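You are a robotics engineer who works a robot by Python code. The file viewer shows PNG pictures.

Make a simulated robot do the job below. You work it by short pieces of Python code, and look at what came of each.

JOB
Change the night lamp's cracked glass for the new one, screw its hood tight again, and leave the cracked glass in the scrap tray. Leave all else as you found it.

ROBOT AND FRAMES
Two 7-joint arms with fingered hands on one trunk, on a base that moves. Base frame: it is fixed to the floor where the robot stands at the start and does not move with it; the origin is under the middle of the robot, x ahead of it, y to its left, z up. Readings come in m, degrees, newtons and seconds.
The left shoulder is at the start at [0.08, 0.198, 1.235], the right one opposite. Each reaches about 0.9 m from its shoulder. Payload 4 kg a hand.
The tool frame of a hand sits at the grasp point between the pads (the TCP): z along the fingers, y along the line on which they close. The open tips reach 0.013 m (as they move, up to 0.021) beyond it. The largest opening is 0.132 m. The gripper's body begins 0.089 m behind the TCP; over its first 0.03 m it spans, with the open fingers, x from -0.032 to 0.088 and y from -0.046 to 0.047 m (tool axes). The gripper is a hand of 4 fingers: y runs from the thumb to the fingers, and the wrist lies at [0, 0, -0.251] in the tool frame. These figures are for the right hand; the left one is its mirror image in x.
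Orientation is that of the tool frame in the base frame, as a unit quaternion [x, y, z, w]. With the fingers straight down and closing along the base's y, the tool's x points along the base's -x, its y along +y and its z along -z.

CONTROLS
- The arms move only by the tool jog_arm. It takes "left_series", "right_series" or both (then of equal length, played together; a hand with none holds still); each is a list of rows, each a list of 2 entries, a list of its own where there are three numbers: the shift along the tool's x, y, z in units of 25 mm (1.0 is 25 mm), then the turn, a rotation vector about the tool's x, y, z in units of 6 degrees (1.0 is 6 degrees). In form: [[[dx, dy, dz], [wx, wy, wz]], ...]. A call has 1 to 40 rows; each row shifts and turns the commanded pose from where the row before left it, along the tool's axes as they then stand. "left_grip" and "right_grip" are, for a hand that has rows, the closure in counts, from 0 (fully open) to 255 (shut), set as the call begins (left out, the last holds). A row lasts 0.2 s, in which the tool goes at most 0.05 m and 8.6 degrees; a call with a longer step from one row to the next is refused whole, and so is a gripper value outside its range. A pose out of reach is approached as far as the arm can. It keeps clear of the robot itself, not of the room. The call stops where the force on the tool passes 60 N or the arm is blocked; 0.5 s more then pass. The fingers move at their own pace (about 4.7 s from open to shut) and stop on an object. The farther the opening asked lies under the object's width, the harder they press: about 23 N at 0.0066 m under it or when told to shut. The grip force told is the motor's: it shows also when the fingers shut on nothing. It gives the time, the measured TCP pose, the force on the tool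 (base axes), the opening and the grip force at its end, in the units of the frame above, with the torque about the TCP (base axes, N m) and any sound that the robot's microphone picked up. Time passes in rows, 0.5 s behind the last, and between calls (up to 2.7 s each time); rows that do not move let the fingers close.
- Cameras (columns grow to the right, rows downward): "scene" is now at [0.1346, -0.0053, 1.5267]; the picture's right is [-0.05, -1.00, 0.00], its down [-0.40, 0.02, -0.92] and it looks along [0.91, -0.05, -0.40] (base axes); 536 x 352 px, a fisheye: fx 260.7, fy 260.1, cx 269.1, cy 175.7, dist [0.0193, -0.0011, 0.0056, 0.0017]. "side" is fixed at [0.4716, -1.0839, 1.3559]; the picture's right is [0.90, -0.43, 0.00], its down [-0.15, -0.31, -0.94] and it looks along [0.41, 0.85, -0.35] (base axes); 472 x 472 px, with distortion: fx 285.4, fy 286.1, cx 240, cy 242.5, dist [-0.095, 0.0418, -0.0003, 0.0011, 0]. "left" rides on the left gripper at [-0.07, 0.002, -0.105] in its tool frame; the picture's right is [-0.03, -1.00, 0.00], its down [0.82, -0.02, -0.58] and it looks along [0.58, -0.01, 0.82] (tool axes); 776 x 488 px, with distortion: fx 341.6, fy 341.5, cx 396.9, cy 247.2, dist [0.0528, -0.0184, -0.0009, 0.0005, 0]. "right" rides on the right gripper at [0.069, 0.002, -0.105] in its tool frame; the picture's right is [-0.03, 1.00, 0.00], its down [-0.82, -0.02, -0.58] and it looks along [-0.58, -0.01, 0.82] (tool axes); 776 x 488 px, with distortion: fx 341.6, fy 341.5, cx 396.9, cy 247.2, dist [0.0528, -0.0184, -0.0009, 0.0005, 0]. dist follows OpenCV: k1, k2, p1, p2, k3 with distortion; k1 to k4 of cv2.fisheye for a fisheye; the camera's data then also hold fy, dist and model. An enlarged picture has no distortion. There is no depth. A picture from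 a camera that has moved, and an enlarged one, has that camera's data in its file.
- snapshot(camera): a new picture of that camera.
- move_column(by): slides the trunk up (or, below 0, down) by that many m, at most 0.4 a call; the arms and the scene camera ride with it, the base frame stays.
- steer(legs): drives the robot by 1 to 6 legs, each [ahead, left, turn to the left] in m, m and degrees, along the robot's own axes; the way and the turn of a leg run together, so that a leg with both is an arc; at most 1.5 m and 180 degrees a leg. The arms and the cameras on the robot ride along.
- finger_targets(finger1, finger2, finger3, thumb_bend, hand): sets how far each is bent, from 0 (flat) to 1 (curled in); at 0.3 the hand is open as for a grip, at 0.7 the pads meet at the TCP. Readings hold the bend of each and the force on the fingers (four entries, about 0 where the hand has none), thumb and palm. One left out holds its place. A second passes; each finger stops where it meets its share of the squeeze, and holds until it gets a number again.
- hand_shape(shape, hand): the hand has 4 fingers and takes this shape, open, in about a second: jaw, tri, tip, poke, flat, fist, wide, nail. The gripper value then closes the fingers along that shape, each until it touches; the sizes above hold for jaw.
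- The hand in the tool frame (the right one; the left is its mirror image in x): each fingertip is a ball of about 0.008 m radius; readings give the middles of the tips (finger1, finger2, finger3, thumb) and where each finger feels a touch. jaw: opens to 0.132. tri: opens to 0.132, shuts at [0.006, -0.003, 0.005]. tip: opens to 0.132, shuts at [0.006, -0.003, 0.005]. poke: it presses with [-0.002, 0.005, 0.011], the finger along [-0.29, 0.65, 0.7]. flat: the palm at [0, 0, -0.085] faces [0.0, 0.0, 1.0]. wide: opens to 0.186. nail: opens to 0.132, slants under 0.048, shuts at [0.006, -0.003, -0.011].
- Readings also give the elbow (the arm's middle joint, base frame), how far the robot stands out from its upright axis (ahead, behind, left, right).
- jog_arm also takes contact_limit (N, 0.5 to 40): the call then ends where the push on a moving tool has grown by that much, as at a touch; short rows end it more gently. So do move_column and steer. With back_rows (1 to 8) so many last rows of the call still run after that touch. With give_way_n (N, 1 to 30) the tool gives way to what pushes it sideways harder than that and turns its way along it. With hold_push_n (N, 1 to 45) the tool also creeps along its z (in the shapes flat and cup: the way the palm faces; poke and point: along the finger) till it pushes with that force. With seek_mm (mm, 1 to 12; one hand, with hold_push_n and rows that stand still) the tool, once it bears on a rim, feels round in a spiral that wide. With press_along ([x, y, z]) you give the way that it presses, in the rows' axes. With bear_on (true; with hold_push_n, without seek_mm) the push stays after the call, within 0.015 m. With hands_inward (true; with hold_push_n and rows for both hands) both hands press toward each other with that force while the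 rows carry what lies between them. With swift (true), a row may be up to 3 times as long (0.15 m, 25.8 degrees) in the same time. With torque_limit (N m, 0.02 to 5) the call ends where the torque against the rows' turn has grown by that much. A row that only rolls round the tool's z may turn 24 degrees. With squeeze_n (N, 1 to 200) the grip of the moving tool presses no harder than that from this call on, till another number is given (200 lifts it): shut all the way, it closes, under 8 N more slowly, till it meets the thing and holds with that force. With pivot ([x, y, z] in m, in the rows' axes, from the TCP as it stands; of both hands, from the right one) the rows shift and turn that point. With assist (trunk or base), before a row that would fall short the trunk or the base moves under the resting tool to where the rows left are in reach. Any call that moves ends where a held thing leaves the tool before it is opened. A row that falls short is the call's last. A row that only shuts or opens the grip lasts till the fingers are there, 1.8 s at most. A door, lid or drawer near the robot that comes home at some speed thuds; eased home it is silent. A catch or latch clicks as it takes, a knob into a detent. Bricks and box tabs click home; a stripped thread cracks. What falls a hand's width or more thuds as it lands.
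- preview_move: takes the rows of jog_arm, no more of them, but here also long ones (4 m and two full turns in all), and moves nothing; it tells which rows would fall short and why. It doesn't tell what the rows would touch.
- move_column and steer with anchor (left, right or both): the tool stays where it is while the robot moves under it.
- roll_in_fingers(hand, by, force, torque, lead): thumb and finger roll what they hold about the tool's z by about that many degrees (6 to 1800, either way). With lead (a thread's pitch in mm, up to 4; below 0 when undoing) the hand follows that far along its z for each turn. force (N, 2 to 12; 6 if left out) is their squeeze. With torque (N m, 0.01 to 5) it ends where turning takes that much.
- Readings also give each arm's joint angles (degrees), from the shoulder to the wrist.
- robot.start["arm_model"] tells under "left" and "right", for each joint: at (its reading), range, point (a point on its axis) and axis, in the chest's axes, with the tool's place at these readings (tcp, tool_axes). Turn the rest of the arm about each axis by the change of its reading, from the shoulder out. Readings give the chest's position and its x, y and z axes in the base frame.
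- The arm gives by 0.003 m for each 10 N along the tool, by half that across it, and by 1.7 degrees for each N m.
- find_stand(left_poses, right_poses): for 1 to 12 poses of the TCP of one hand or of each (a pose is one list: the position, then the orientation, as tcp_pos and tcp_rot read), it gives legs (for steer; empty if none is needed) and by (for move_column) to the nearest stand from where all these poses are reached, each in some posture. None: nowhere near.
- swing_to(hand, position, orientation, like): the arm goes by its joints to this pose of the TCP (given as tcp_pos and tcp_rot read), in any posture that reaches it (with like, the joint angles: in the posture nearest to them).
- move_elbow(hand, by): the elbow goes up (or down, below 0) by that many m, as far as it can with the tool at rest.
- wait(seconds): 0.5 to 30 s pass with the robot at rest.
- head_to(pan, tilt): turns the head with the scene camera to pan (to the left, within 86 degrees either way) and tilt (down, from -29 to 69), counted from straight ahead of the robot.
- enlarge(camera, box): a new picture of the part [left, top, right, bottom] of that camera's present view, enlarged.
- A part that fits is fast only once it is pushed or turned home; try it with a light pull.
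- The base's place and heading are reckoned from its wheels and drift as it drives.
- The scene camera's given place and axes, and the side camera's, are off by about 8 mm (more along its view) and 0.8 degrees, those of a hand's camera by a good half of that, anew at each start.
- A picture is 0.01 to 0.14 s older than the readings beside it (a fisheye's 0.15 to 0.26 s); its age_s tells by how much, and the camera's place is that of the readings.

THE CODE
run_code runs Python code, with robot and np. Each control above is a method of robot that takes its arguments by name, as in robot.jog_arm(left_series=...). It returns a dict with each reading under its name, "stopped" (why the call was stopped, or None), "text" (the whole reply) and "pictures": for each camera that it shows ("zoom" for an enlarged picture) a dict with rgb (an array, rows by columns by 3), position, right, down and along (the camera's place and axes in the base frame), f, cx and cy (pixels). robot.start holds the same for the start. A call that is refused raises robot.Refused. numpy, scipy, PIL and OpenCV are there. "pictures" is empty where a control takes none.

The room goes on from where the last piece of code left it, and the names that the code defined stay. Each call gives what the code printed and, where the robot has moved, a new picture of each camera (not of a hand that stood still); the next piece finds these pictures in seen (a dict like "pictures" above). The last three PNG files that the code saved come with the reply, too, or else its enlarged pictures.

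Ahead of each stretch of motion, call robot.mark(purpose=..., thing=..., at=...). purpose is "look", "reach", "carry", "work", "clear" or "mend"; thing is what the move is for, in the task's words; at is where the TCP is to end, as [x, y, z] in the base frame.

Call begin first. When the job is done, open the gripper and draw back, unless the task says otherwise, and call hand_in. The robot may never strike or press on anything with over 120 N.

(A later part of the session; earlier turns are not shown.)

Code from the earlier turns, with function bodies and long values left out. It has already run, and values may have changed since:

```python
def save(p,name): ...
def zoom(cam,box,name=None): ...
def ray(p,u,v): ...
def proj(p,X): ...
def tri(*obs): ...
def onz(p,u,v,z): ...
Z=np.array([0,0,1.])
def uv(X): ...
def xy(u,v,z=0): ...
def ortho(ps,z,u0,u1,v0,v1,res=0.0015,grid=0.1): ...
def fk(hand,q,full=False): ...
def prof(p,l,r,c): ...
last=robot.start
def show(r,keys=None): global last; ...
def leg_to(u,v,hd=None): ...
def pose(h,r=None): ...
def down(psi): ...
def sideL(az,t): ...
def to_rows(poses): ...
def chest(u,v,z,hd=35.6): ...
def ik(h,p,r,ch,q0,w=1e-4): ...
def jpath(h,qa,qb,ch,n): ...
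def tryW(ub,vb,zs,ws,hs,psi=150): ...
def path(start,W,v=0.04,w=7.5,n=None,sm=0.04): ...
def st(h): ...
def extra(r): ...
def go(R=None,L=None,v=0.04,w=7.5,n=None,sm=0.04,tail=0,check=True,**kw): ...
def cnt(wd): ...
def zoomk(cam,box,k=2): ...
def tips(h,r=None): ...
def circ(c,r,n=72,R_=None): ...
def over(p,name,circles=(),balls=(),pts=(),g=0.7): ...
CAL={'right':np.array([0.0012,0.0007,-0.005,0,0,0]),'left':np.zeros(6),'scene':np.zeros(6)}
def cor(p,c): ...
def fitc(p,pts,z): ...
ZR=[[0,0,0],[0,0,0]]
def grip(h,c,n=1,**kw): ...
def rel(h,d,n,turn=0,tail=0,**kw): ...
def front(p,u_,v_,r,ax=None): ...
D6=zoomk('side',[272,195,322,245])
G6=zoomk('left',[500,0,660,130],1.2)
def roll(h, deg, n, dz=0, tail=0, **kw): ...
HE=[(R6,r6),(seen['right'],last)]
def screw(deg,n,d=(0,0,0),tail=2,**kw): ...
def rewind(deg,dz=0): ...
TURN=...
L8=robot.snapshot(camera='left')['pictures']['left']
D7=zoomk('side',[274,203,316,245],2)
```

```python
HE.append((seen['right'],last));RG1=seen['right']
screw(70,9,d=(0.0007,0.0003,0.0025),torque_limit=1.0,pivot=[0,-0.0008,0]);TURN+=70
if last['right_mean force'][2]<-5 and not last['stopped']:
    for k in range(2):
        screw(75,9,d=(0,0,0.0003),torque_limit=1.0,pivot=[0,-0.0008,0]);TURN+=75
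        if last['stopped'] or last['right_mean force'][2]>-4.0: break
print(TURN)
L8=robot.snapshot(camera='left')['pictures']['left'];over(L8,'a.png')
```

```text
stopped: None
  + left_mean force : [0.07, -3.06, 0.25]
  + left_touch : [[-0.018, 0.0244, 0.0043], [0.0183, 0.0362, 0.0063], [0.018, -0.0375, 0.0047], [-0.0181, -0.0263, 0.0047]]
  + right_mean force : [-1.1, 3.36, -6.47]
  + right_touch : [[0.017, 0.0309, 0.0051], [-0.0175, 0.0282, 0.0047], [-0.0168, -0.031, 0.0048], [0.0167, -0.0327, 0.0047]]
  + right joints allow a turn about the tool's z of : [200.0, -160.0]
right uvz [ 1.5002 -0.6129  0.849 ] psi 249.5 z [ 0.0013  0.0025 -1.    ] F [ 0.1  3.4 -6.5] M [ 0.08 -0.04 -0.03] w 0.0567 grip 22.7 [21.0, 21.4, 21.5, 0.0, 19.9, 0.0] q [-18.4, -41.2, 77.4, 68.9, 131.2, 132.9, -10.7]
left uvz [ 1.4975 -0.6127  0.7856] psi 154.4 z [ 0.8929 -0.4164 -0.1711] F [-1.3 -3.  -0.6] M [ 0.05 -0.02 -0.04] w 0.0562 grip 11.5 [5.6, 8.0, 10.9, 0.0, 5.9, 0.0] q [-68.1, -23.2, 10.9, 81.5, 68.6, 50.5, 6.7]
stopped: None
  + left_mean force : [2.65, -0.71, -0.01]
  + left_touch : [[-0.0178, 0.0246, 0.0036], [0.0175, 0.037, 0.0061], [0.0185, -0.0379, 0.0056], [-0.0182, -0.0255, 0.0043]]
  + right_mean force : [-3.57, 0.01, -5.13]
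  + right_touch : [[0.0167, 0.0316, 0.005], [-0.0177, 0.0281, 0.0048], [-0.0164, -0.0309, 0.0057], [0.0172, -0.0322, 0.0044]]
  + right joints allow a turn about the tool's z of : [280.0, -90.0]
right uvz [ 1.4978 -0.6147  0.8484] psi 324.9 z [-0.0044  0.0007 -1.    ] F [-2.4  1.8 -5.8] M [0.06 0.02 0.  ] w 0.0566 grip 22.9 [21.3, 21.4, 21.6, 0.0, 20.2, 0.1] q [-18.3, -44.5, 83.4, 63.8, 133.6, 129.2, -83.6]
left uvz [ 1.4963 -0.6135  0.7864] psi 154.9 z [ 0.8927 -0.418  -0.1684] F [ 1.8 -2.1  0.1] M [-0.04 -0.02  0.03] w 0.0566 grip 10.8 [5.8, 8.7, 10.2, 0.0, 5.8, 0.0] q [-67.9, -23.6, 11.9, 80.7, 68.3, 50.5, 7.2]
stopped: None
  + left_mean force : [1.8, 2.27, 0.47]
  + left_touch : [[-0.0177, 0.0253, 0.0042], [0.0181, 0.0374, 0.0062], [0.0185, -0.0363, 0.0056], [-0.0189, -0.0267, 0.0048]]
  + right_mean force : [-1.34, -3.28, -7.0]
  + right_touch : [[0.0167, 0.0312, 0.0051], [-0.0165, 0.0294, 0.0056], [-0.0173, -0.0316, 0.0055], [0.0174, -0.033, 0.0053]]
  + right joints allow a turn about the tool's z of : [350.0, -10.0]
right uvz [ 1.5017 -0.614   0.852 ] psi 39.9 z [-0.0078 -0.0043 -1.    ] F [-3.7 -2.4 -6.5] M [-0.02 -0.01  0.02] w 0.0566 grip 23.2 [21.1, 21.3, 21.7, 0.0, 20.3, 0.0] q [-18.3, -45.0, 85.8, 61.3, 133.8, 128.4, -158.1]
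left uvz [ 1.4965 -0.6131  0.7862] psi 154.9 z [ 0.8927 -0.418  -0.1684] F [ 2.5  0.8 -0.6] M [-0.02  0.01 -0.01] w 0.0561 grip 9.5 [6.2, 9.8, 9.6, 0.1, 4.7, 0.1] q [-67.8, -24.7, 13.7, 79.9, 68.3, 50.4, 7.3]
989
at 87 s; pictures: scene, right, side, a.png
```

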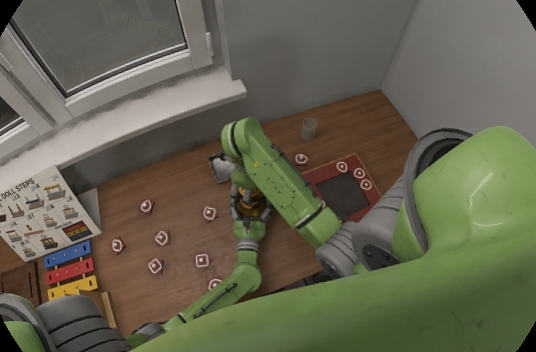

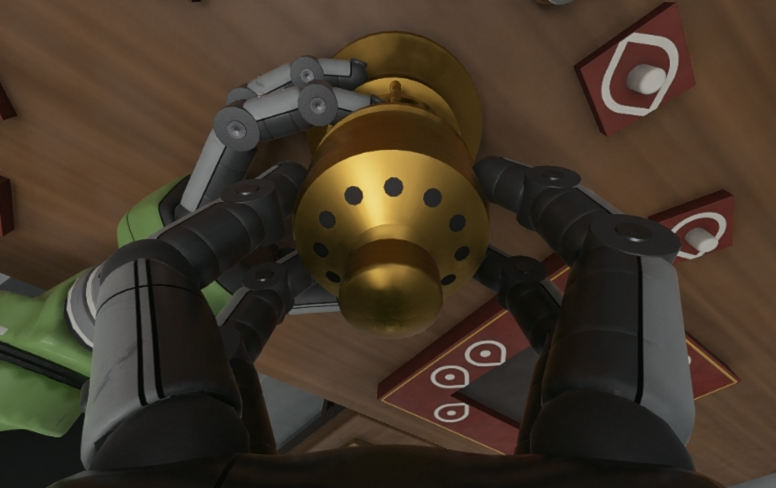

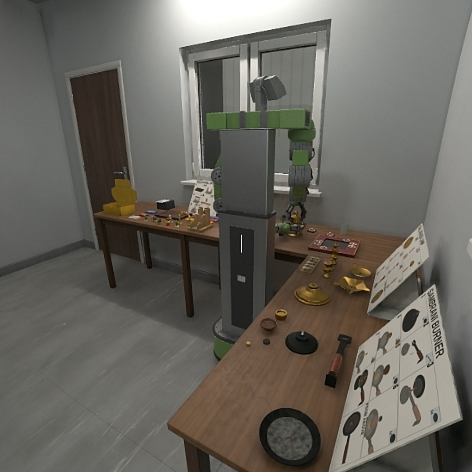

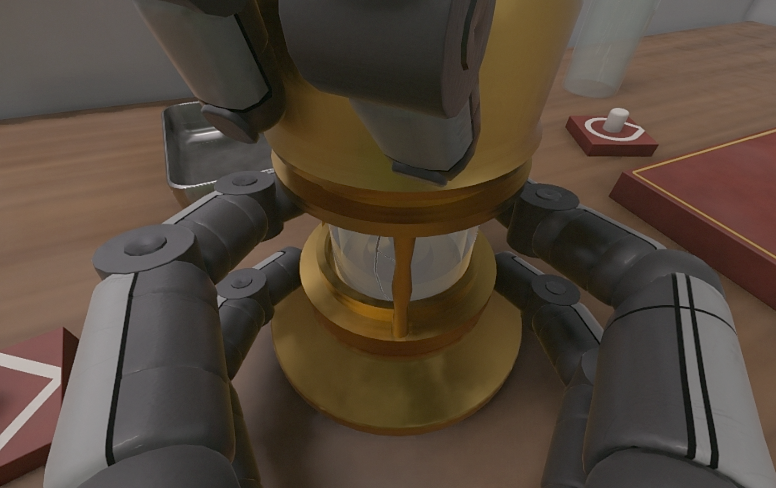

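```python
rel('right',[0,0,0.003],4,tail=2,contact_limit=4)
L9=robot.snapshot(camera='left')['pictures']['left'];over(L9,'a.png')
```

```text
stopped: stopped in row 3 (right hand): the force on the tool changed by as much as was asked; the commanded pose now lies on the row's line, as far along as the tool got
  + left_touch : [[-0.0173, 0.025, 0.0041], [0.0183, 0.0381, 0.0059], [0.0181, -0.0362, 0.0051], [-0.02, -0.0258, 0.0038]]
  + right_touch : [[0.017, 0.0311, 0.0051], [-0.017, 0.0289, 0.0045], [-0.0172, -0.031, 0.005], [0.0171, -0.0342, 0.0057]]
  + right joints allow a turn about the tool's z of : [350.0, -10.0]
  + stopped in row 3 (right hand) : the force on the tool changed by as much as was asked; the commanded pose now lies on the row's line, as far along as the tool got
right uvz [ 1.5013 -0.6143  0.8516] psi 39.9 z [-0.0059 -0.0022 -1.    ] F [-3.2 -1.8 -3.9] M [ 0.02 -0.03 -0.03] w 0.0566 grip 22.6 [21.2, 20.8, 21.9, 0.0, 20.7, 0.1] q [-18.2, -45.1, 85.6, 61.4, 134.0, 128.2, -158.2]
at 88 s; pictures: scene, side, a.png
```

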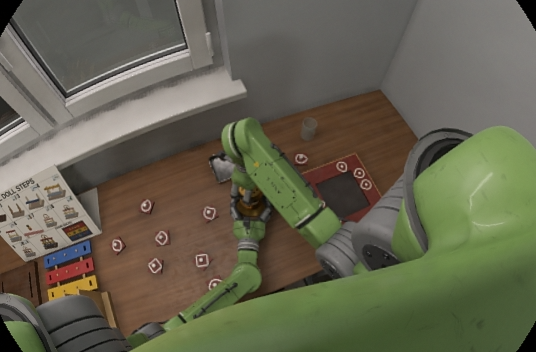

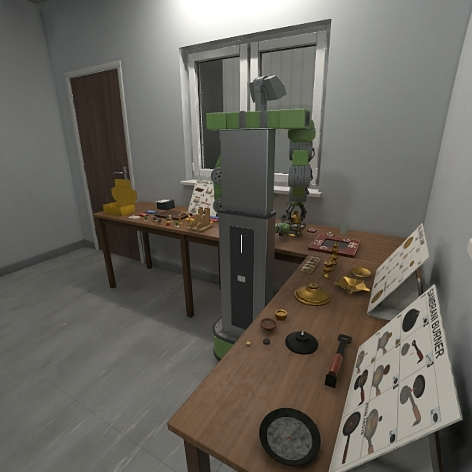

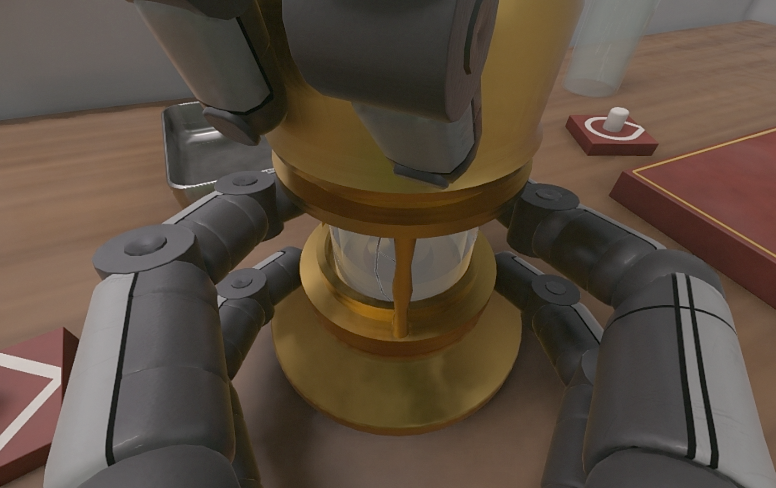

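```python
def rewind(deg,d=(0,0,0)):
    n=int(np.ceil(abs(deg)/23));p,r=pose('right')
    rows=[ZR]*2+[[(r.inv().apply(xy(*d))/2/0.025).tolist(),[0,0,0]]]*2+[[[0,0,0],[0,0,-deg/n/6]]]*n
    show(robot.jog_arm(right_series=rows,right_grip=cnt(0.078)));st('right')
rewind(-330,d=(-0.0005,0.0003,-0.001))
grip('right',255)
ZG4=pose('right')[0][2];RG4=robot.snapshot(camera='right')['pictures']['right']
screw(125,15,d=(0,0,0.004),torque_limit=1.0,pivot=[0,-0.0008,0]);TURN+=125
print(TURN)
L8=robot.snapshot(camera='left')['pictures']['left'];over(L8,'a.png')
```

```text
stopped: None
right uvz [ 1.5011 -0.6135  0.8497] psi 69.4 z [-0.0044  0.0008 -1.    ] F [-0.6 -0.2 -0.6] M [ 0.01  0.03 -0.04] w 0.0787 grip 0.2 [0.1, 0.1, 0.1, 0.0, 0.1, 0.0] q [-18.2, -23.0, 45.6, 92.8, 113.3, 155.6, 151.5]
stopped: None
  + left_mean force : [1.5, 0.46, -0.05]
  + left_touch : [[-0.0186, 0.0253, 0.0043], [0.0177, 0.0383, 0.0046], [0.0183, -0.0366, 0.0053], [-0.0176, -0.0265, 0.0048]]
  + right_mean force : [0.2, -0.4, 0.15]
  + right_touch : [[0.0167, 0.0318, 0.0057], [-0.0161, 0.03, 0.0048], [-0.0145, -0.0317, 0.0051], [0.0162, -0.0326, 0.0052]]
  + right joints allow a turn about the tool's z of : [20.0, -340.0]
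right uvz [ 1.5011 -0.6137  0.8492] psi 69.8 z [-0.0044  0.0007 -1.    ] F [-1.6 -1.6 -0.2] M [0.01 0.02 0.03] w 0.0565 grip 22.8 [20.8, 20.1, 19.1, 0.0, 20.7, 0.1] q [-18.1, -22.9, 45.6, 92.7, 113.5, 155.5, 151.2]
[[0.0175, 0.0357, 0.0057], [-0.0186, 0.0346, 0.0053], [-0.018, -0.0347, 0.0048], [0.0194, -0.0371, 0.0048]]
stopped: None
  + left_mean force : [-1.04, -0.58, 0.07]
  + left_touch : [[-0.0192, 0.0252, 0.0041], [0.0177, 0.0378, 0.0049], [0.0182, -0.0371, 0.0043], [-0.0189, -0.0259, 0.0054]]
  + right_mean force : [0.95, -0.88, 1.72]
  + right_touch : [[0.0167, 0.032, 0.005], [-0.0156, 0.0302, 0.0051], [-0.0164, -0.0323, 0.0048], [0.0164, -0.0329, 0.0053]]
  + right joints allow a turn about the tool's z of : [150.0, -220.0]
right uvz [ 1.4994 -0.6119  0.8529] psi 194.5 z [ 0.  0. -1.] F [-0.7 -1.3  0.7] M [-0.03 -0.09 -0.02] w 0.0564 grip 23.0 [21.3, 20.1, 20.3, 0.0, 21.7, 0.0] q [-18.5, -36.4, 69.4, 75.7, 126.5, 139.3, 40.0]
left uvz [ 1.4959 -0.611   0.7859] psi 154.5 z [ 0.8941 -0.4139 -0.171 ] F [-1.9 -0.  -0.2] M [-0.03  0.01  0.  ] w 0.0561 grip 10.1 [5.8, 8.5, 10.0, 0.0, 4.5, 0.0] q [-67.9, -22.3, 9.0, 82.4, 68.6, 50.5, 6.9]
1114
at 100 s; pictures: scene, right, side, a.png
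```

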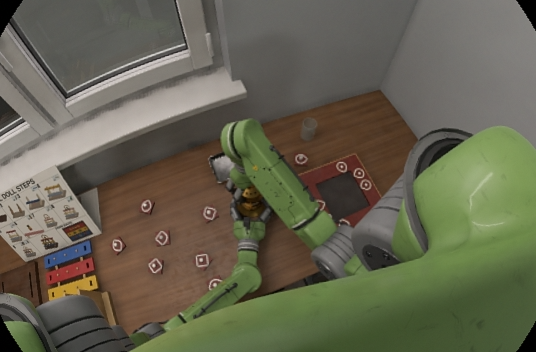

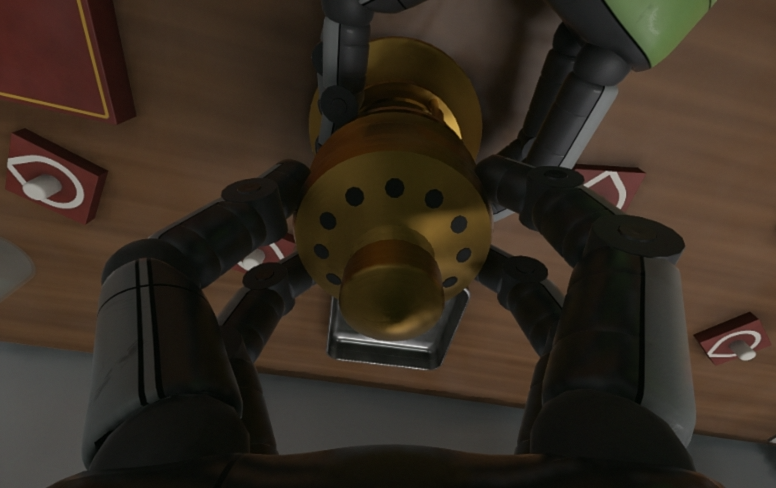

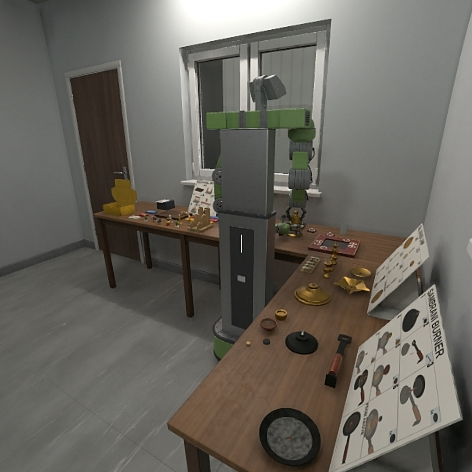

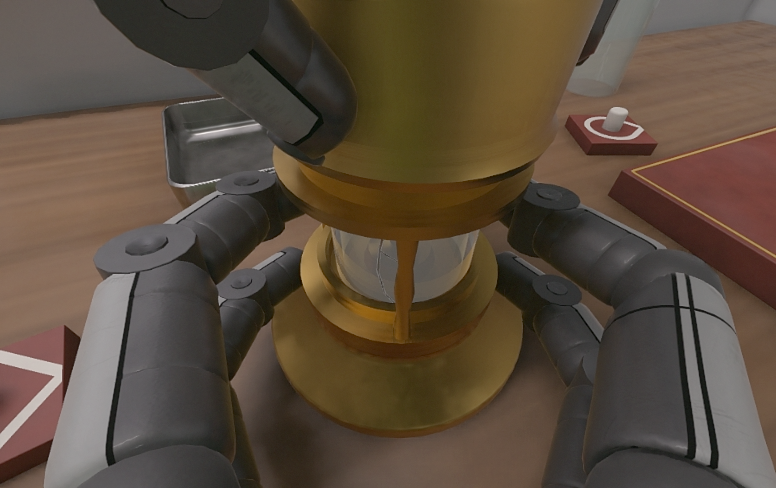

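```python
HOFF=pose('right');RH=seen['right'];LH=L8;rH=last
HS=np.array([1.61,-0.425])
robot.mark(purpose='carry',thing='hood',at=xy(*HS,0.758).tolist())
rel('right',[0,0,0.036],6,tail=2,contact_limit=9)
L9=robot.snapshot(camera='left')['pictures']['left'];over(L9,'a.png');rH2=last
D7=zoomk('side',[274,198,321,245],2);over(D7,'b.png')
```

```text
stopped: None
  + left_mean force : [-1.31, -1.63, 0.13]
  + left_touch : [[-0.019, 0.0252, 0.005], [0.0187, 0.0378, 0.0054], [0.0176, -0.0366, 0.005], [-0.0189, -0.0265, 0.0052]]
  + right_mean force : [0.13, 0.03, -1.93]
  + right_touch : [[0.0175, 0.0319, 0.0051], [-0.0168, 0.0299, 0.0045], [-0.0164, -0.0332, 0.0051], [0.0169, -0.0337, 0.0052]]
  + right joints allow a turn about the tool's z of : [150.0, -210.0]
right uvz [ 1.5007 -0.6134  0.8896] psi 194.6 z [-0.0055  0.0031 -1.    ] F [ 0.4  0.3 -2.1] M [ 0.01 -0.02  0.02] w 0.0564 grip 23.2 [21.5, 20.2, 20.3, 0.1, 21.4, 0.0] q [-18.3, -39.3, 78.0, 73.4, 120.8, 147.0, 33.9]
at 103 s; pictures: scene, right, side, a.png, b.png
```

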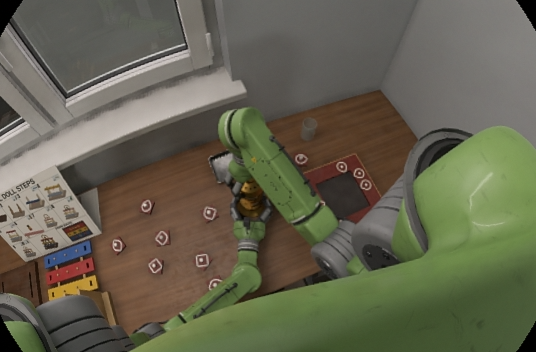

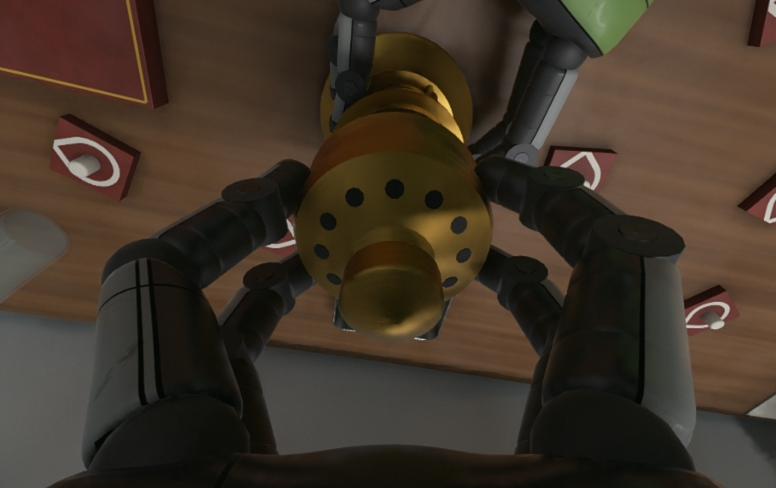

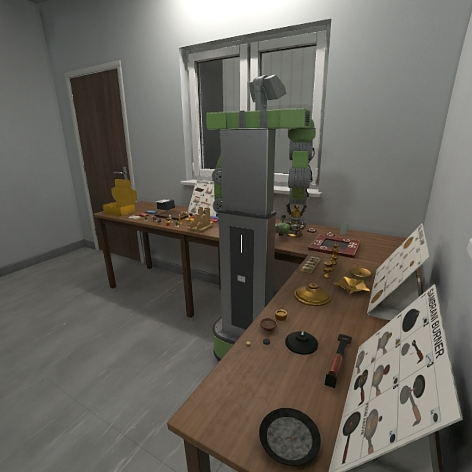

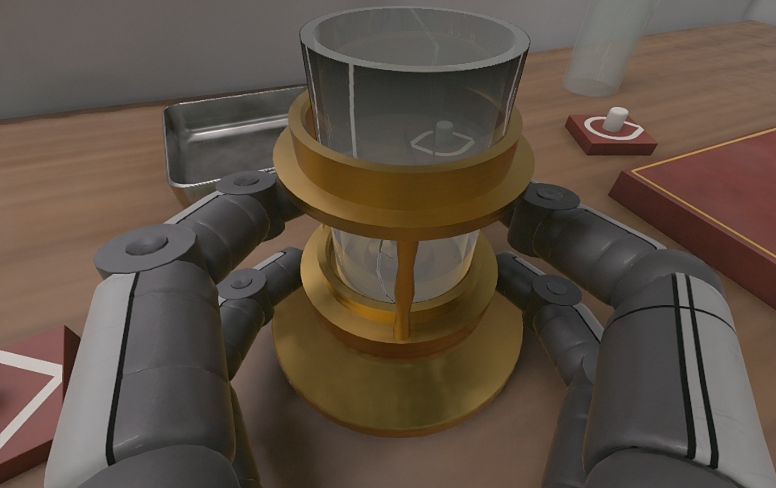

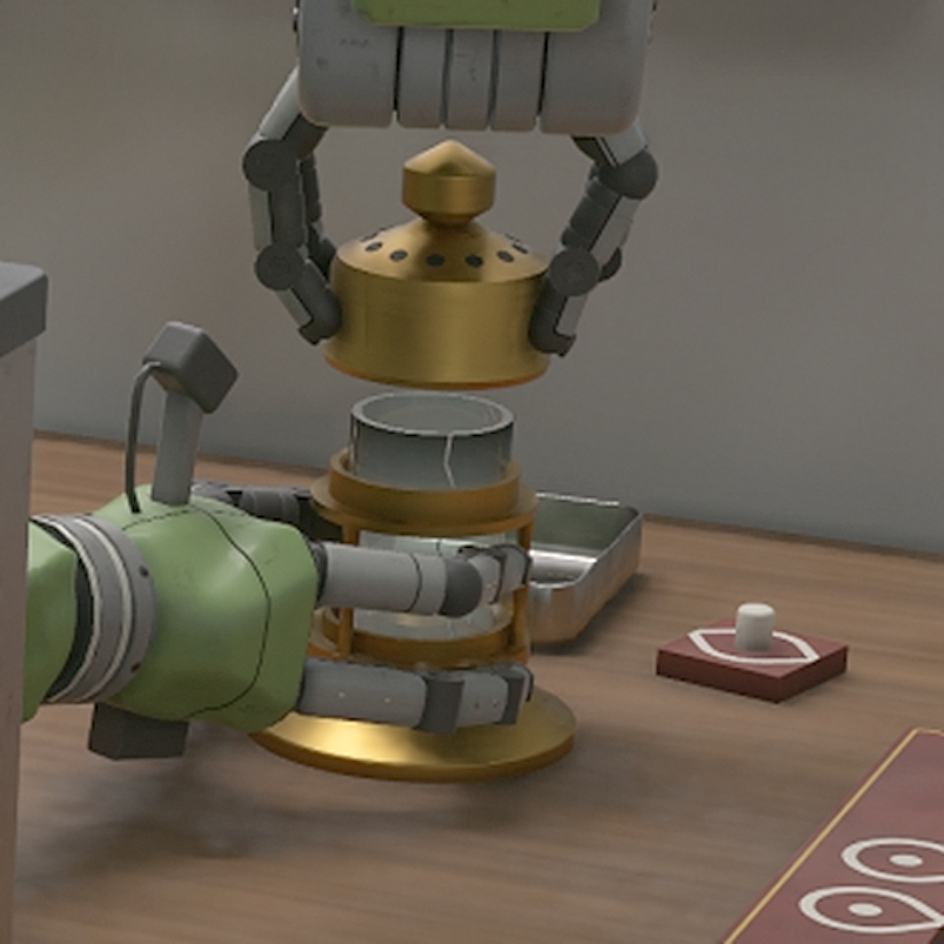

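```python
LOLD=zoomk('left',[240,0,580,340],2);DOLD=D7
ok=go(R=[(xy(1.53,-0.565,0.892),down(194.5)),(xy(*HS,0.86),down(194.5)),(xy(*HS,0.770),down(194.5))],v=0.03)
if ok: rel('right',[0,0,-0.016],8,contact_limit=3.5)
D7=zoomk('side',[262,200,312,250],2);over(D7,'b.png')
```

```text
stopped: None
  + left_touch : [[-0.0189, 0.0254, 0.004], [0.0181, 0.0367, 0.0054], [0.0177, -0.037, 0.0048], [-0.0184, -0.0274, 0.0054]]
  + right_touch : [[0.0173, 0.0315, 0.0047], [-0.0163, 0.0307, 0.0049], [-0.0158, -0.0319, 0.0052], [0.0169, -0.0337, 0.005]]
  + right joints allow a turn about the tool's z of : [100.0, -250.0]
right uvz [ 1.6125 -0.4248  0.7684] psi 194.5 z [ 0.0048 -0.007  -1.    ] F [-0.5 -0.2 -1.5] M [-0.03 -0.05  0.  ] w 0.0564 grip 23.2 [21.8, 20.5, 20.7, 0.1, 20.9, 0.1] q [-35.1, 18.2, 29.3, 43.7, 143.5, 111.0, 74.0]
stopped: stopped in row 6 (right hand): the force on the tool changed by as much as was asked; the commanded pose now lies on the row's line, as far along as the tool got
  + left_touch : [[-0.0192, 0.0257, 0.0042], [0.0184, 0.0372, 0.0053], [0.0179, -0.0366, 0.0053], [-0.018, -0.0269, 0.005]]
  + right_touch : [[0.0171, 0.0321, 0.005], [-0.0158, 0.0297, 0.0046], [-0.0164, -0.0324, 0.0048], [0.0175, -0.0336, 0.005]]
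  + right joints allow a turn about the tool's z of : [100.0, -250.0]
  + stopped in row 6 (right hand) : the force on the tool changed by as much as was asked; the commanded pose now lies on the row's line, as far along as the tool got
right uvz [ 1.6102 -0.4254  0.7612] psi 194.6 z [ 0.0055 -0.0031 -1.    ] F [-0.7  0.5 -1. ] M [-0.01  0.02  0.02] w 0.0564 grip 22.4 [21.9, 20.5, 20.8, 0.0, 21.0, 0.0] q [-35.2, 18.3, 28.4, 43.6, 144.2, 109.8, 74.7]
at 108 s; pictures: scene, right, side, b.png
```

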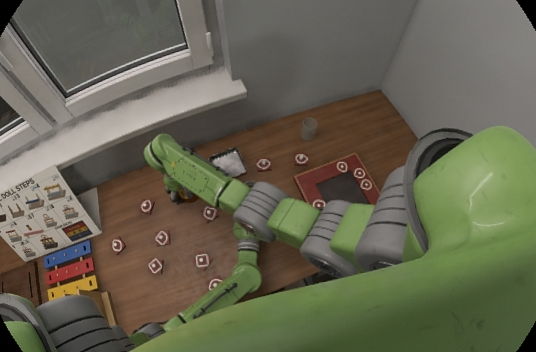

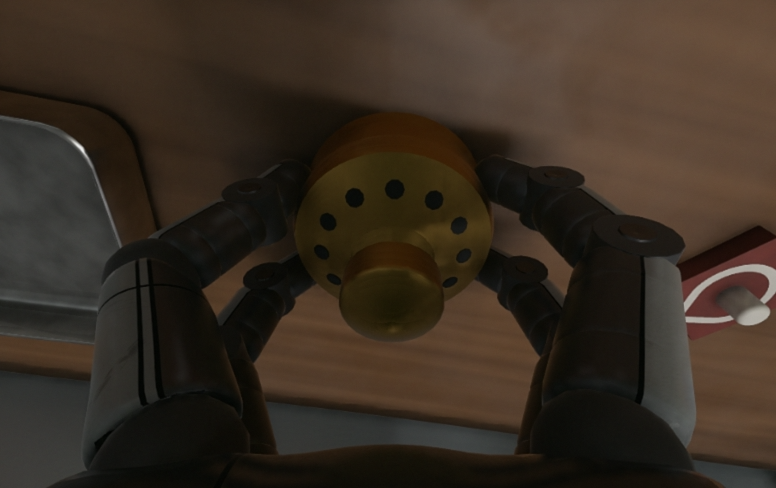

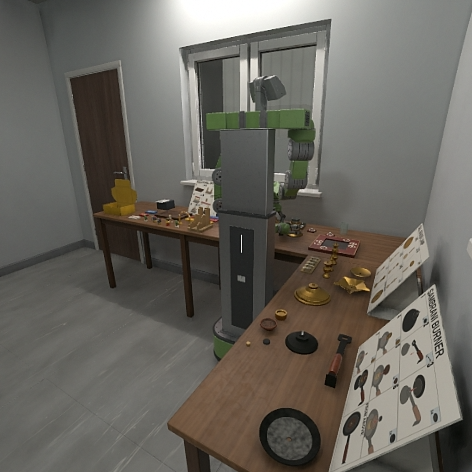

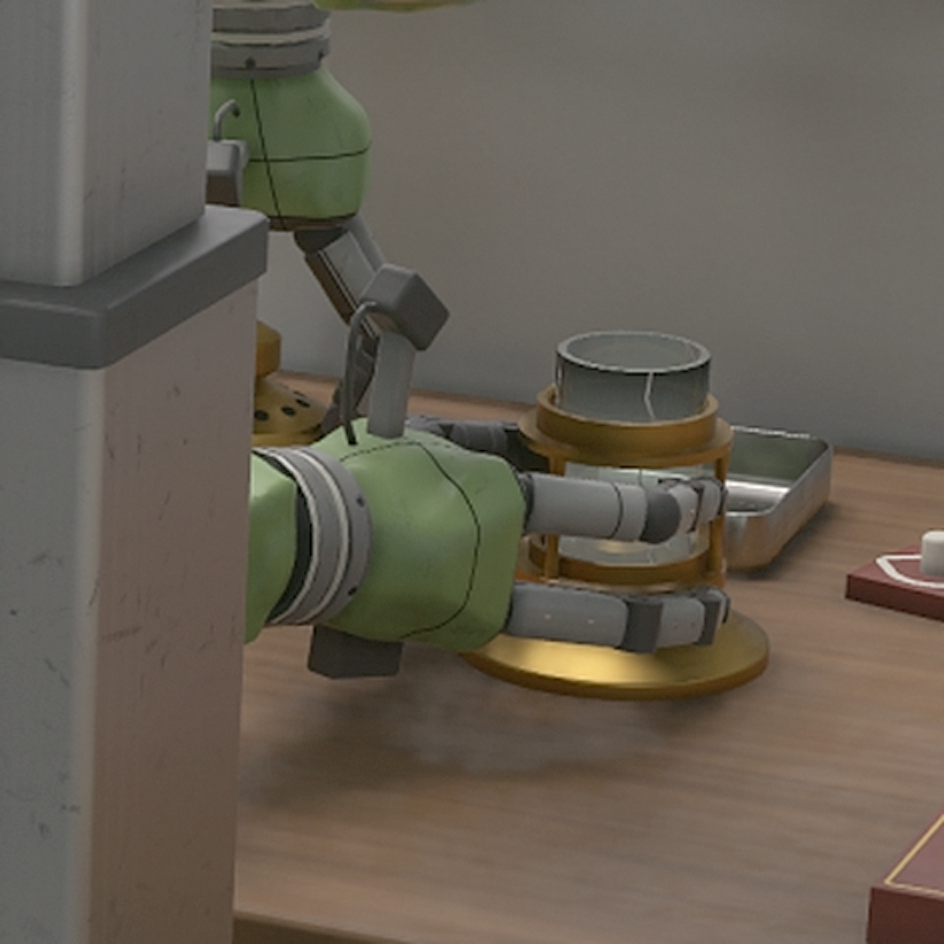

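```python
HDOWN=pose('right');RHD=seen['right']
L9c=cor(L9,'left')
gt=[(300,36),(350,64),(420,72),(490,63),(529,41),(490,17),(410,6),(340,13)]
co=[(287,118),(320,156),(405,174),(490,160),(522,122)]
for z in (0.852,0.855,0.858): print('glass',z,fitc(L9c,gt,z))
for z in (0.831,0.834,0.837): print('collar',z,fitc(L9c,co,z))
Dc=dict(DOLD);Dc['cy']-=27*Dc['f']/D6['f']
print('side: glass top',front(Dc,432,433,0.025),'collar top',front(Dc,425,493,0.03),'flange top',front(Dc,423,517,0.037),'hood bottom',front(Dc,436,389,0.037), 'seat ring top',front(Dc,415,640,0.03))
over(LOLD,'a.png')
```

```text
glass 0.852 (array([ 1.496 , -0.6112]), np.float64(0.0252), np.float64(0.0011))
glass 0.855 (array([ 1.4848, -0.6054]), np.float64(0.0217), np.float64(0.0009))
glass 0.858 (array([ 1.4735, -0.5995]), np.float64(0.0182), np.float64(0.0008))
collar 0.831 (array([ 1.5031, -0.6131]), np.float64(0.033), np.float64(0.0001))
collar 0.834 (array([ 1.4969, -0.61  ]), np.float64(0.0306), np.float64(0.0001))
collar 0.837 (array([ 1.4907, -0.6069]), np.float64(0.0283), np.float64(0.0001))
side: glass top 0.85 collar top 0.8312 flange top 0.8251 hood bottom 0.8681 seat ring top 0.781
at 108 s; pictures: a.png
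```

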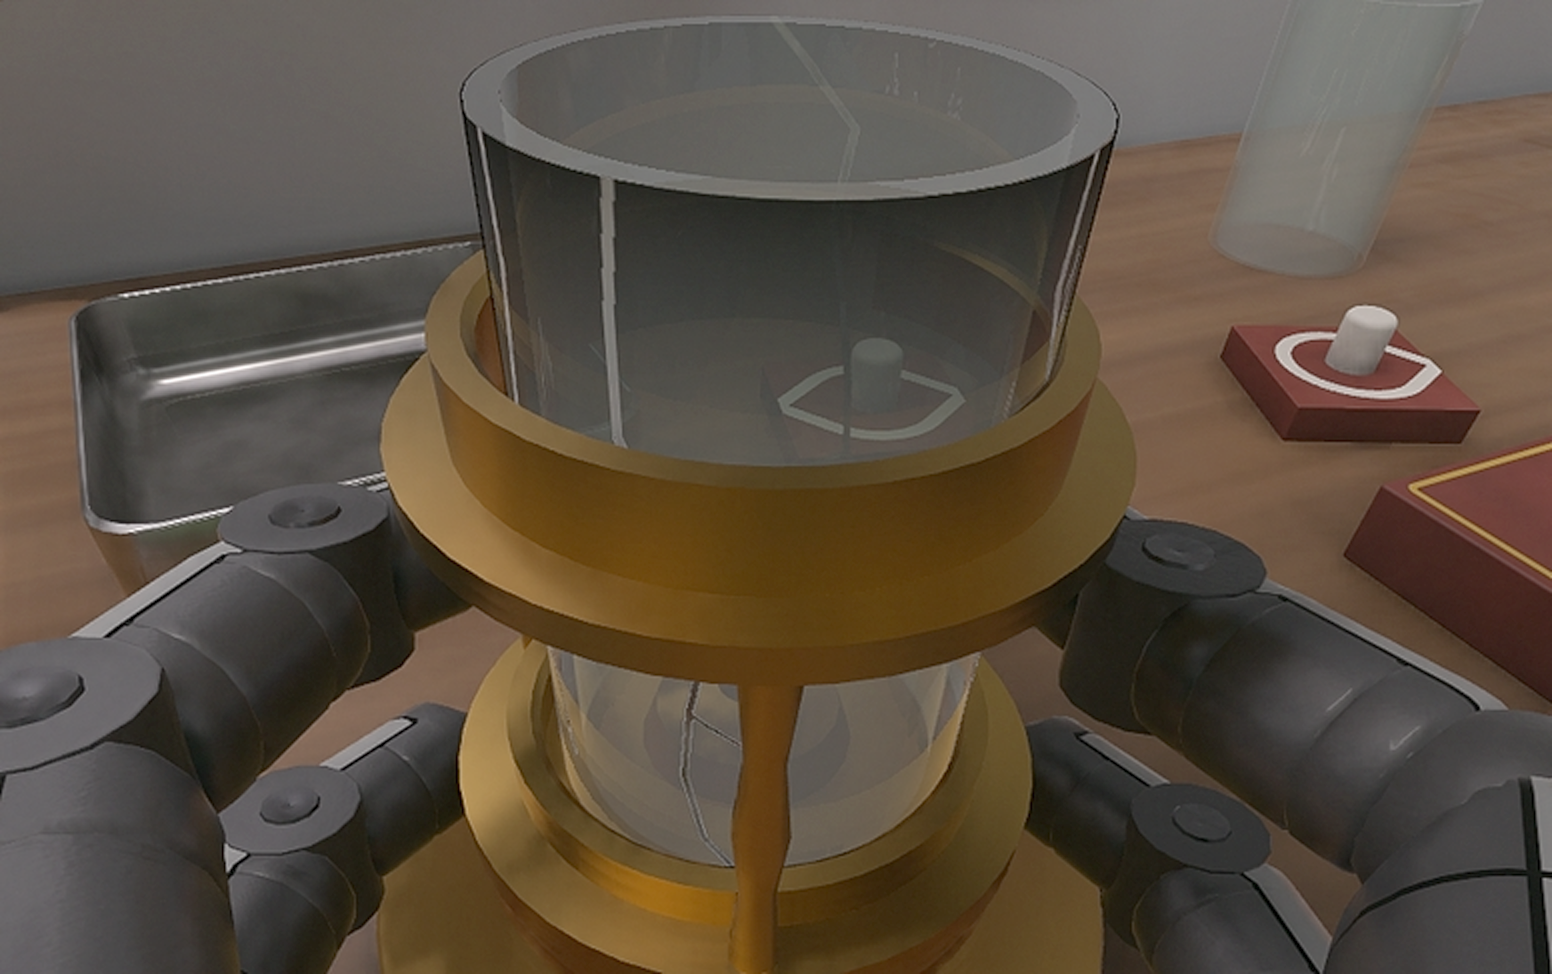

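```python
AX=np.array([1.4997,-0.6125])
def go(R=None,L=None,v=0.04,w=7.5,n=None,sm=0.04,tail=0,lead=0,check=True,**kw):
    hs={h:W for h,W in (('right',R),('left',L)) if W}
    N=n or max(len(path(pose(h),W,v,w))-1 for h,W in hs.items())
    a={h+'_series':[ZR]*lead+to_rows(path(pose(h),W,v,w,N,sm))+[ZR]*tail for h,W in hs.items()}
    if check:
        t=robot.preview_move(**a)['text']
        if 'every row is in reach' not in t: print('NOT MOVED:',t);return False
    for h in ('left','right'):
        if h+'_grip' in kw and h not in hs: a[h+'_series']=[ZR]*(N+tail+lead)
    show(robot.jog_arm(**a,**kw));extra(last)
    for h in ('right','left'):
        if h+'_series' in a: st(h)
    return not last['stopped']
robot.mark(purpose='clear',thing='hood',at=pose('right')[0].tolist())
grip('right',cnt(0.078))
robot.mark(purpose='reach',thing='cracked glass',at=xy(*AX,0.848).tolist())
p=pose('right')[0]
go(R=[(p+Z*0.095,down(194.5)),(xy(1.56,-0.51,0.89),down(194.5)),(xy(*AX,0.885),down(194.5))],v=0.035)
```

```text
stopped: None
  + left_mean force : [-0.6, -2.51, -0.07]
  + left_touch : [[-0.0193, 0.0249, 0.0048], [0.0179, 0.0368, 0.0055], [0.0182, -0.0369, 0.005], [-0.0176, -0.0274, 0.0055]]
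  + right_mean force : [0.08, -0.24, 0.01]
  + right joints allow a turn about the tool's z of : [100.0, -250.0]
right uvz [ 1.6101 -0.4247  0.761 ] psi 194.6 z [ 0.0068 -0.0074 -1.    ] F [ 0.2 -0.5 -0.6] M [0.02 0.01 0.02] w 0.0788 grip 0.1 [0.1, 0.0, 0.0, 0.0, 0.1, 0.0] q [-35.3, 18.4, 28.3, 43.6, 144.2, 109.6, 74.9]
[[0.0183, 0.0473, 0.0047], [-0.0184, 0.0466, 0.006], [-0.0175, -0.0474, 0.0049], [0.0183, -0.0479, 0.0052]]
stopped: None
  + left_touch : [[-0.0178, 0.0258, 0.0037], [0.0189, 0.0377, 0.0056], [0.0183, -0.0369, 0.0043], [-0.0189, -0.026, 0.0053]]
  + right joints allow a turn about the tool's z of : [150.0, -210.0]
right uvz [ 1.4991 -0.6136  0.8884] psi 194.6 z [-0.0004 -0.002  -1.    ] F [0.1 0.4 0.7] M [-0.01 -0.   -0.02] w 0.0793 grip 0.1 [0.0, 0.1, 0.0, 0.0, 0.0, 0.0] q [-18.4, -39.0, 76.5, 75.2, 119.7, 148.2, 33.0]
at 112 s; pictures: scene, right, side
```

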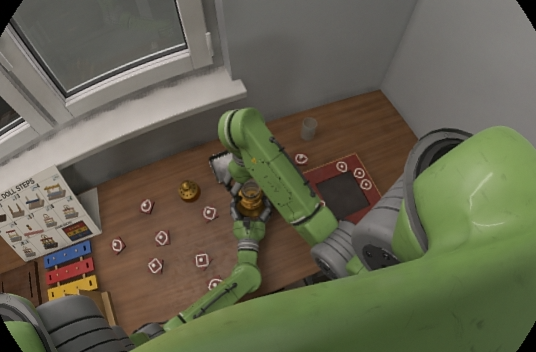

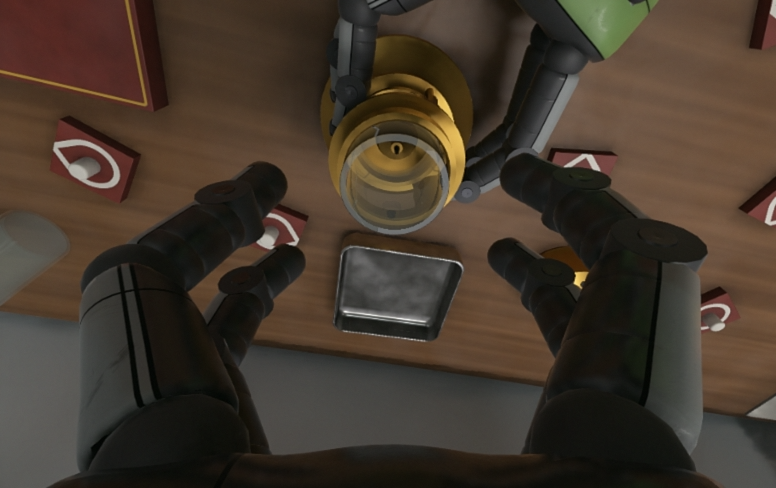

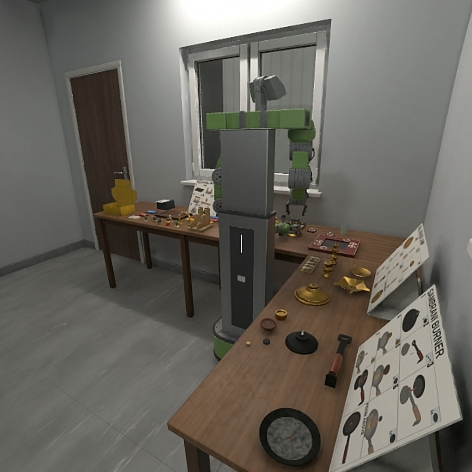

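```python
RA=seen['right'];rA=last;SA=seen['scene']
def fit3(p,pts,r):
    # horizontal circle of known radius: centre (u,v,z)
    z0=p['position'][2]-0.1;c,r0,e=fitc(p,pts,z0)
    X=np.array([uv(onz(p,a_,b_,z0))[:2] for a_,b_ in pts]);r0=np.linalg.norm(X-c,axis=1).mean()
    z=p['position'][2]-0.1*r/r0;c,_,e=fitc(p,pts,z);return np.r_[c,z]
def intool(X,r=None,h='right'):
    p,R_=pose(h,r);return R_.inv().apply(xy(*X)-p)
hh=[(334,279),(321,251),(328,221),(355,196.5),(394.5,188),(434,199),(459,224.5),(463.5,255),(449,282)]
c=fit3(cor(RH,'right'),hh,0.0242);print('holes',c,intool(c,rH))
ZA=zoomk('right',[300,70,490,350],2);over(ZA,'a.png')
ZB=zoomk('right',[0,170,150,320],1.5);over(ZB,'b.png')
```

```text
holes [ 1.4967 -0.6135  0.8738] [ 0.003  -0.0008 -0.0209]
at 112 s; pictures: a.png, b.png
```

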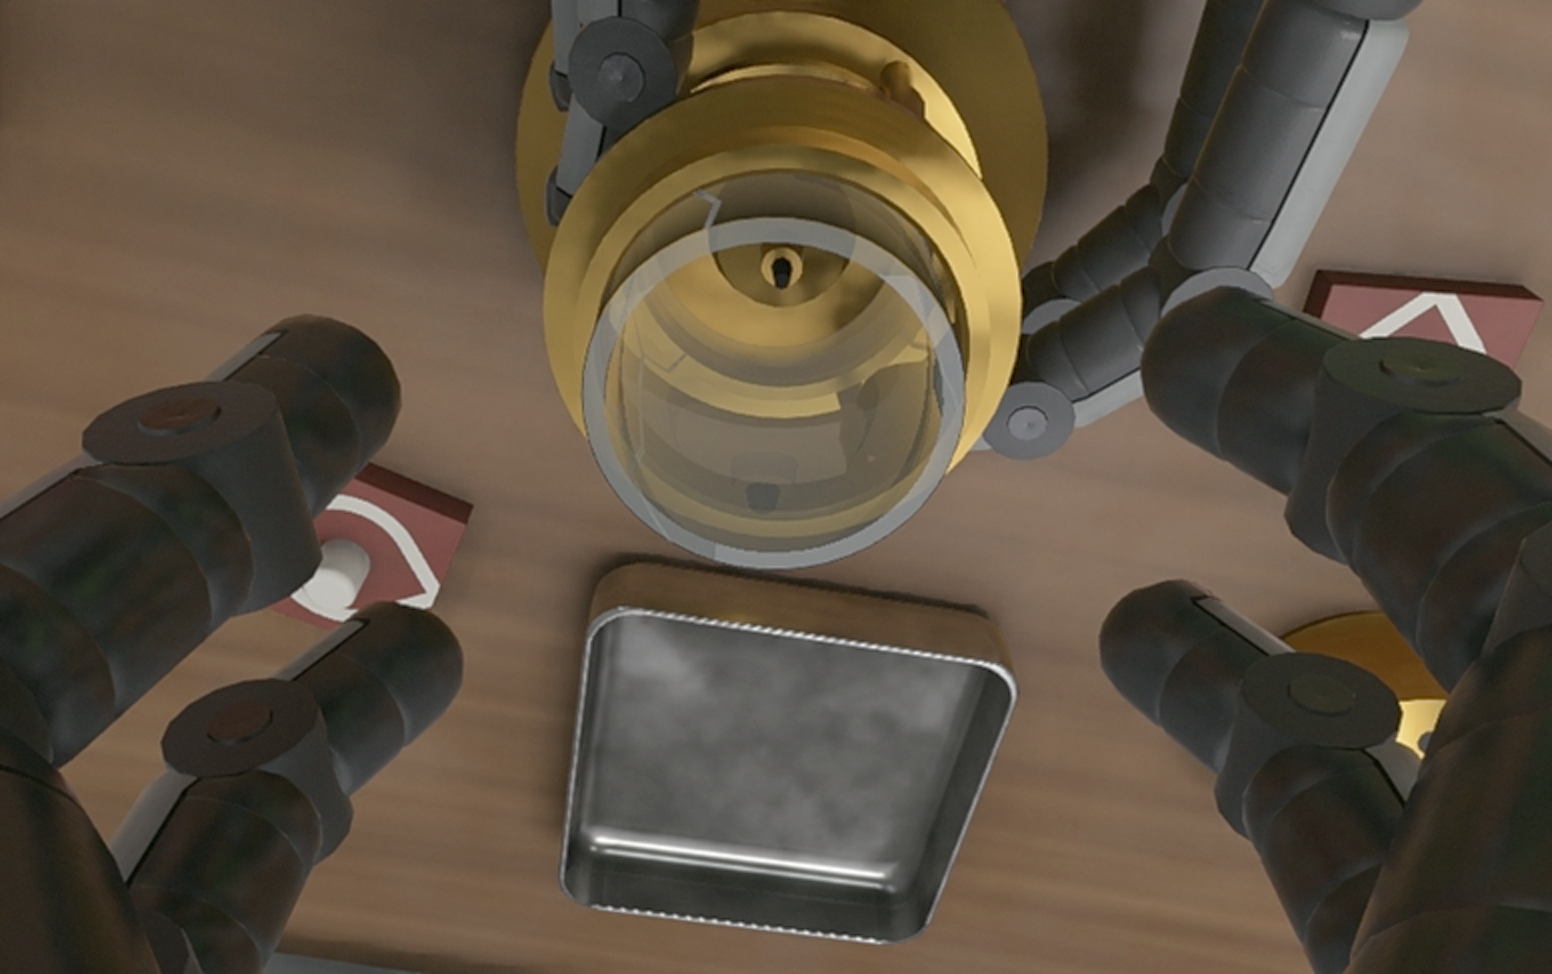

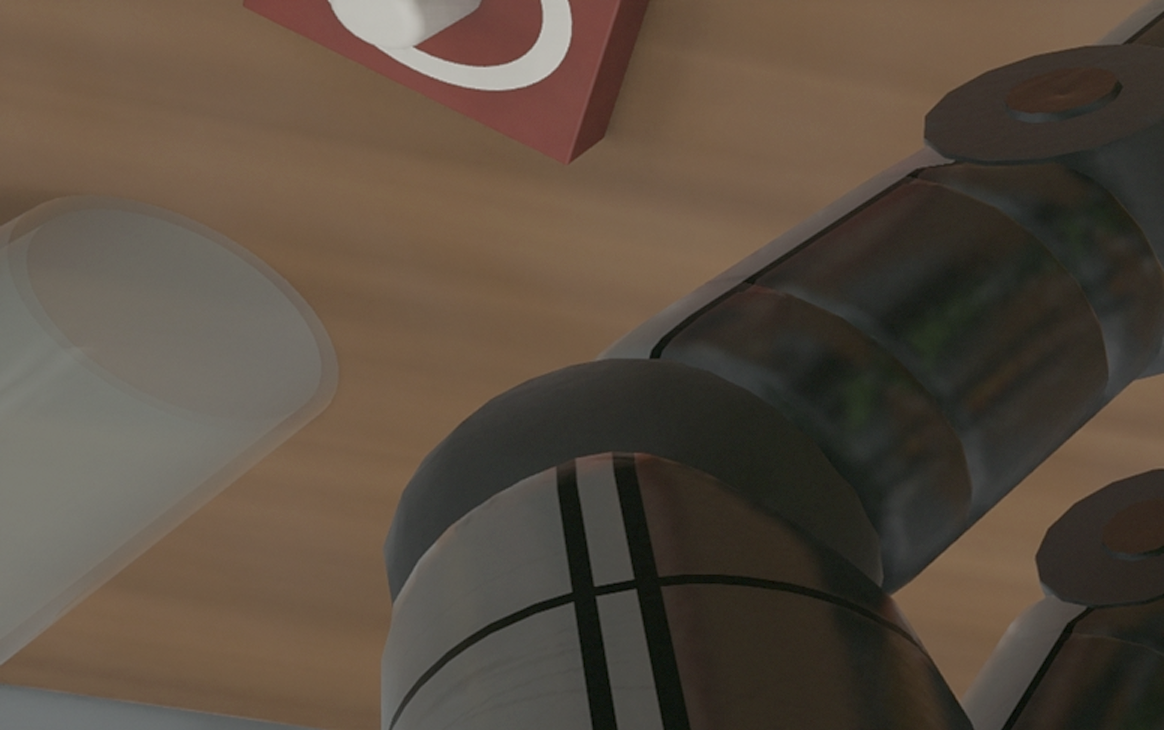

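```python
CAL['right']=np.array([0.0012,0.0032,-0.0074,0,0,0])
ZAc=cor(ZA,'right');ZBc=cor(ZB,'right')
g=fitc(ZAc,[(582,400),(615,297),(690,235),(780,217),(870,242),(940,315),(965,405),(935,490),(860,552),(770,569),(680,545),(610,480)],0.851);print('old glass',g)
cA=fitc(ZAc,[(577,340),(603,243),(680,168),(780,143),(880,170),(960,245),(991,350)],0.8325);print('collar',cA)
print('collar inner',fitc(ZAc,[(598,330),(630,248),(700,187),(780,168),(870,192),(940,255),(968,350)],0.8325))
print('flange',fitc(ZAc,[(543,310),(575,200),(680,100),(780,77),(900,108),(985,190),(1023,310),(990,425),(570,415)],0.8235))
print('foot',fitc(ZAc,[(516,150),(528,60),(535,250),(1010,15),(1046,150),(1030,250)],0.746))
print('wick',uv(onz(ZAc,781,268,0.795)))
print('tray',[uv(onz(ZAc,*q,0.768))[:2] for q in [(800,635),(576,770),(740,926),(970,820)]])
print('new glass',fitc(ZBc,[(12,240),(80,195),(200,220),(300,295),(338,370),(240,420),(100,370)],0.741))
print('new glass L',fitc(cor(G6,'left'),[(292,306),(330,338),(430,355),(490,345),(503,328),(430,294),(340,284)],0.741))
```

```text
old glass (array([ 1.5006, -0.6136]), np.float64(0.0261), np.float64(0.0005))
collar (array([ 1.5009, -0.6123]), np.float64(0.0309), np.float64(0.0004))
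collar inner (array([ 1.501 , -0.6123]), np.float64(0.0276), np.float64(0.0002))
flange (array([ 1.5008, -0.6123]), np.float64(0.0372), np.float64(0.0004))
foot (array([ 1.4998, -0.6129]), np.float64(0.0549), np.float64(0.0004))
wick [ 1.5002 -0.6128  0.795 ]
tray [array([ 1.5961, -0.5858]), array([ 1.6523, -0.6327]), array([ 1.7027, -0.578 ]), array([ 1.6462, -0.5262])]
new glass (array([ 1.6688, -0.9001]), np.float64(0.0252), np.float64(0.0007))
new glass L (array([ 1.6655, -0.9028]), np.float64(0.0258), np.float64(0.0012))
at 112 s; pictures: none, as the robot has not moved
```

```python
AX=np.array([1.5005,-0.6125]);TRAY=np.array([1.649,-0.580]);NEW=np.array([1.667,-0.901])
go(R=[(xy(1.5005,-0.613,0.849),down(194.5))],v=0.012,right_grip=cnt(0.056),left_grip=cnt(0.063),tail=1)
print([uv(t) for t in tips('right')],last['left_fingertips'])
D7=zoomk('side',[274,198,321,245],2);over(D7,'b.png')
```

```text
stopped: None
  + left_touch : [None, [0.0181, 0.0379, 0.0061], [0.0181, -0.0367, 0.0052], None]
  + left joints allow a turn about the tool's z of : [190.0, -160.0]
  + right joints allow a turn about the tool's z of : [150.0, -220.0]
right uvz [ 1.4983 -0.6121  0.8477] psi 194.6 z [-0.0023 -0.0016 -1.    ] F [-0.3  0.7  0.2] M [0.02 0.04 0.  ] w 0.056 grip 0.0 [0.0, 0.0, 0.0, 0.0, 0.0, 0.0] q [-18.6, -35.6, 67.7, 76.2, 126.9, 138.8, 40.4]
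left uvz [ 1.4964 -0.6108  0.7864] psi 154.1 z [ 0.894  -0.4153 -0.1682] F [-0.8 -0.8 -0.2] M [-0.03  0.01 -0.02] w 0.0653 grip 0.1 [0.0, 2.7, 2.8, 0.0, 0.0, 0.1] q [-67.9, -22.5, 9.2, 82.7, 68.8, 50.4, 6.5]
[array([ 1.4723, -0.5823,  0.8423]), array([ 1.5067, -0.5732,  0.8427]), array([ 1.5245, -0.6428,  0.8432]), array([ 1.4892, -0.6521,  0.843 ])] [[-0.0182, 0.0385, 0.0052], [0.0182, 0.0435, 0.0055], [0.0189, -0.043, 0.0052], [-0.0186, -0.0389, 0.0044]]
at 114 s; pictures: scene, right, left, side, b.png
```

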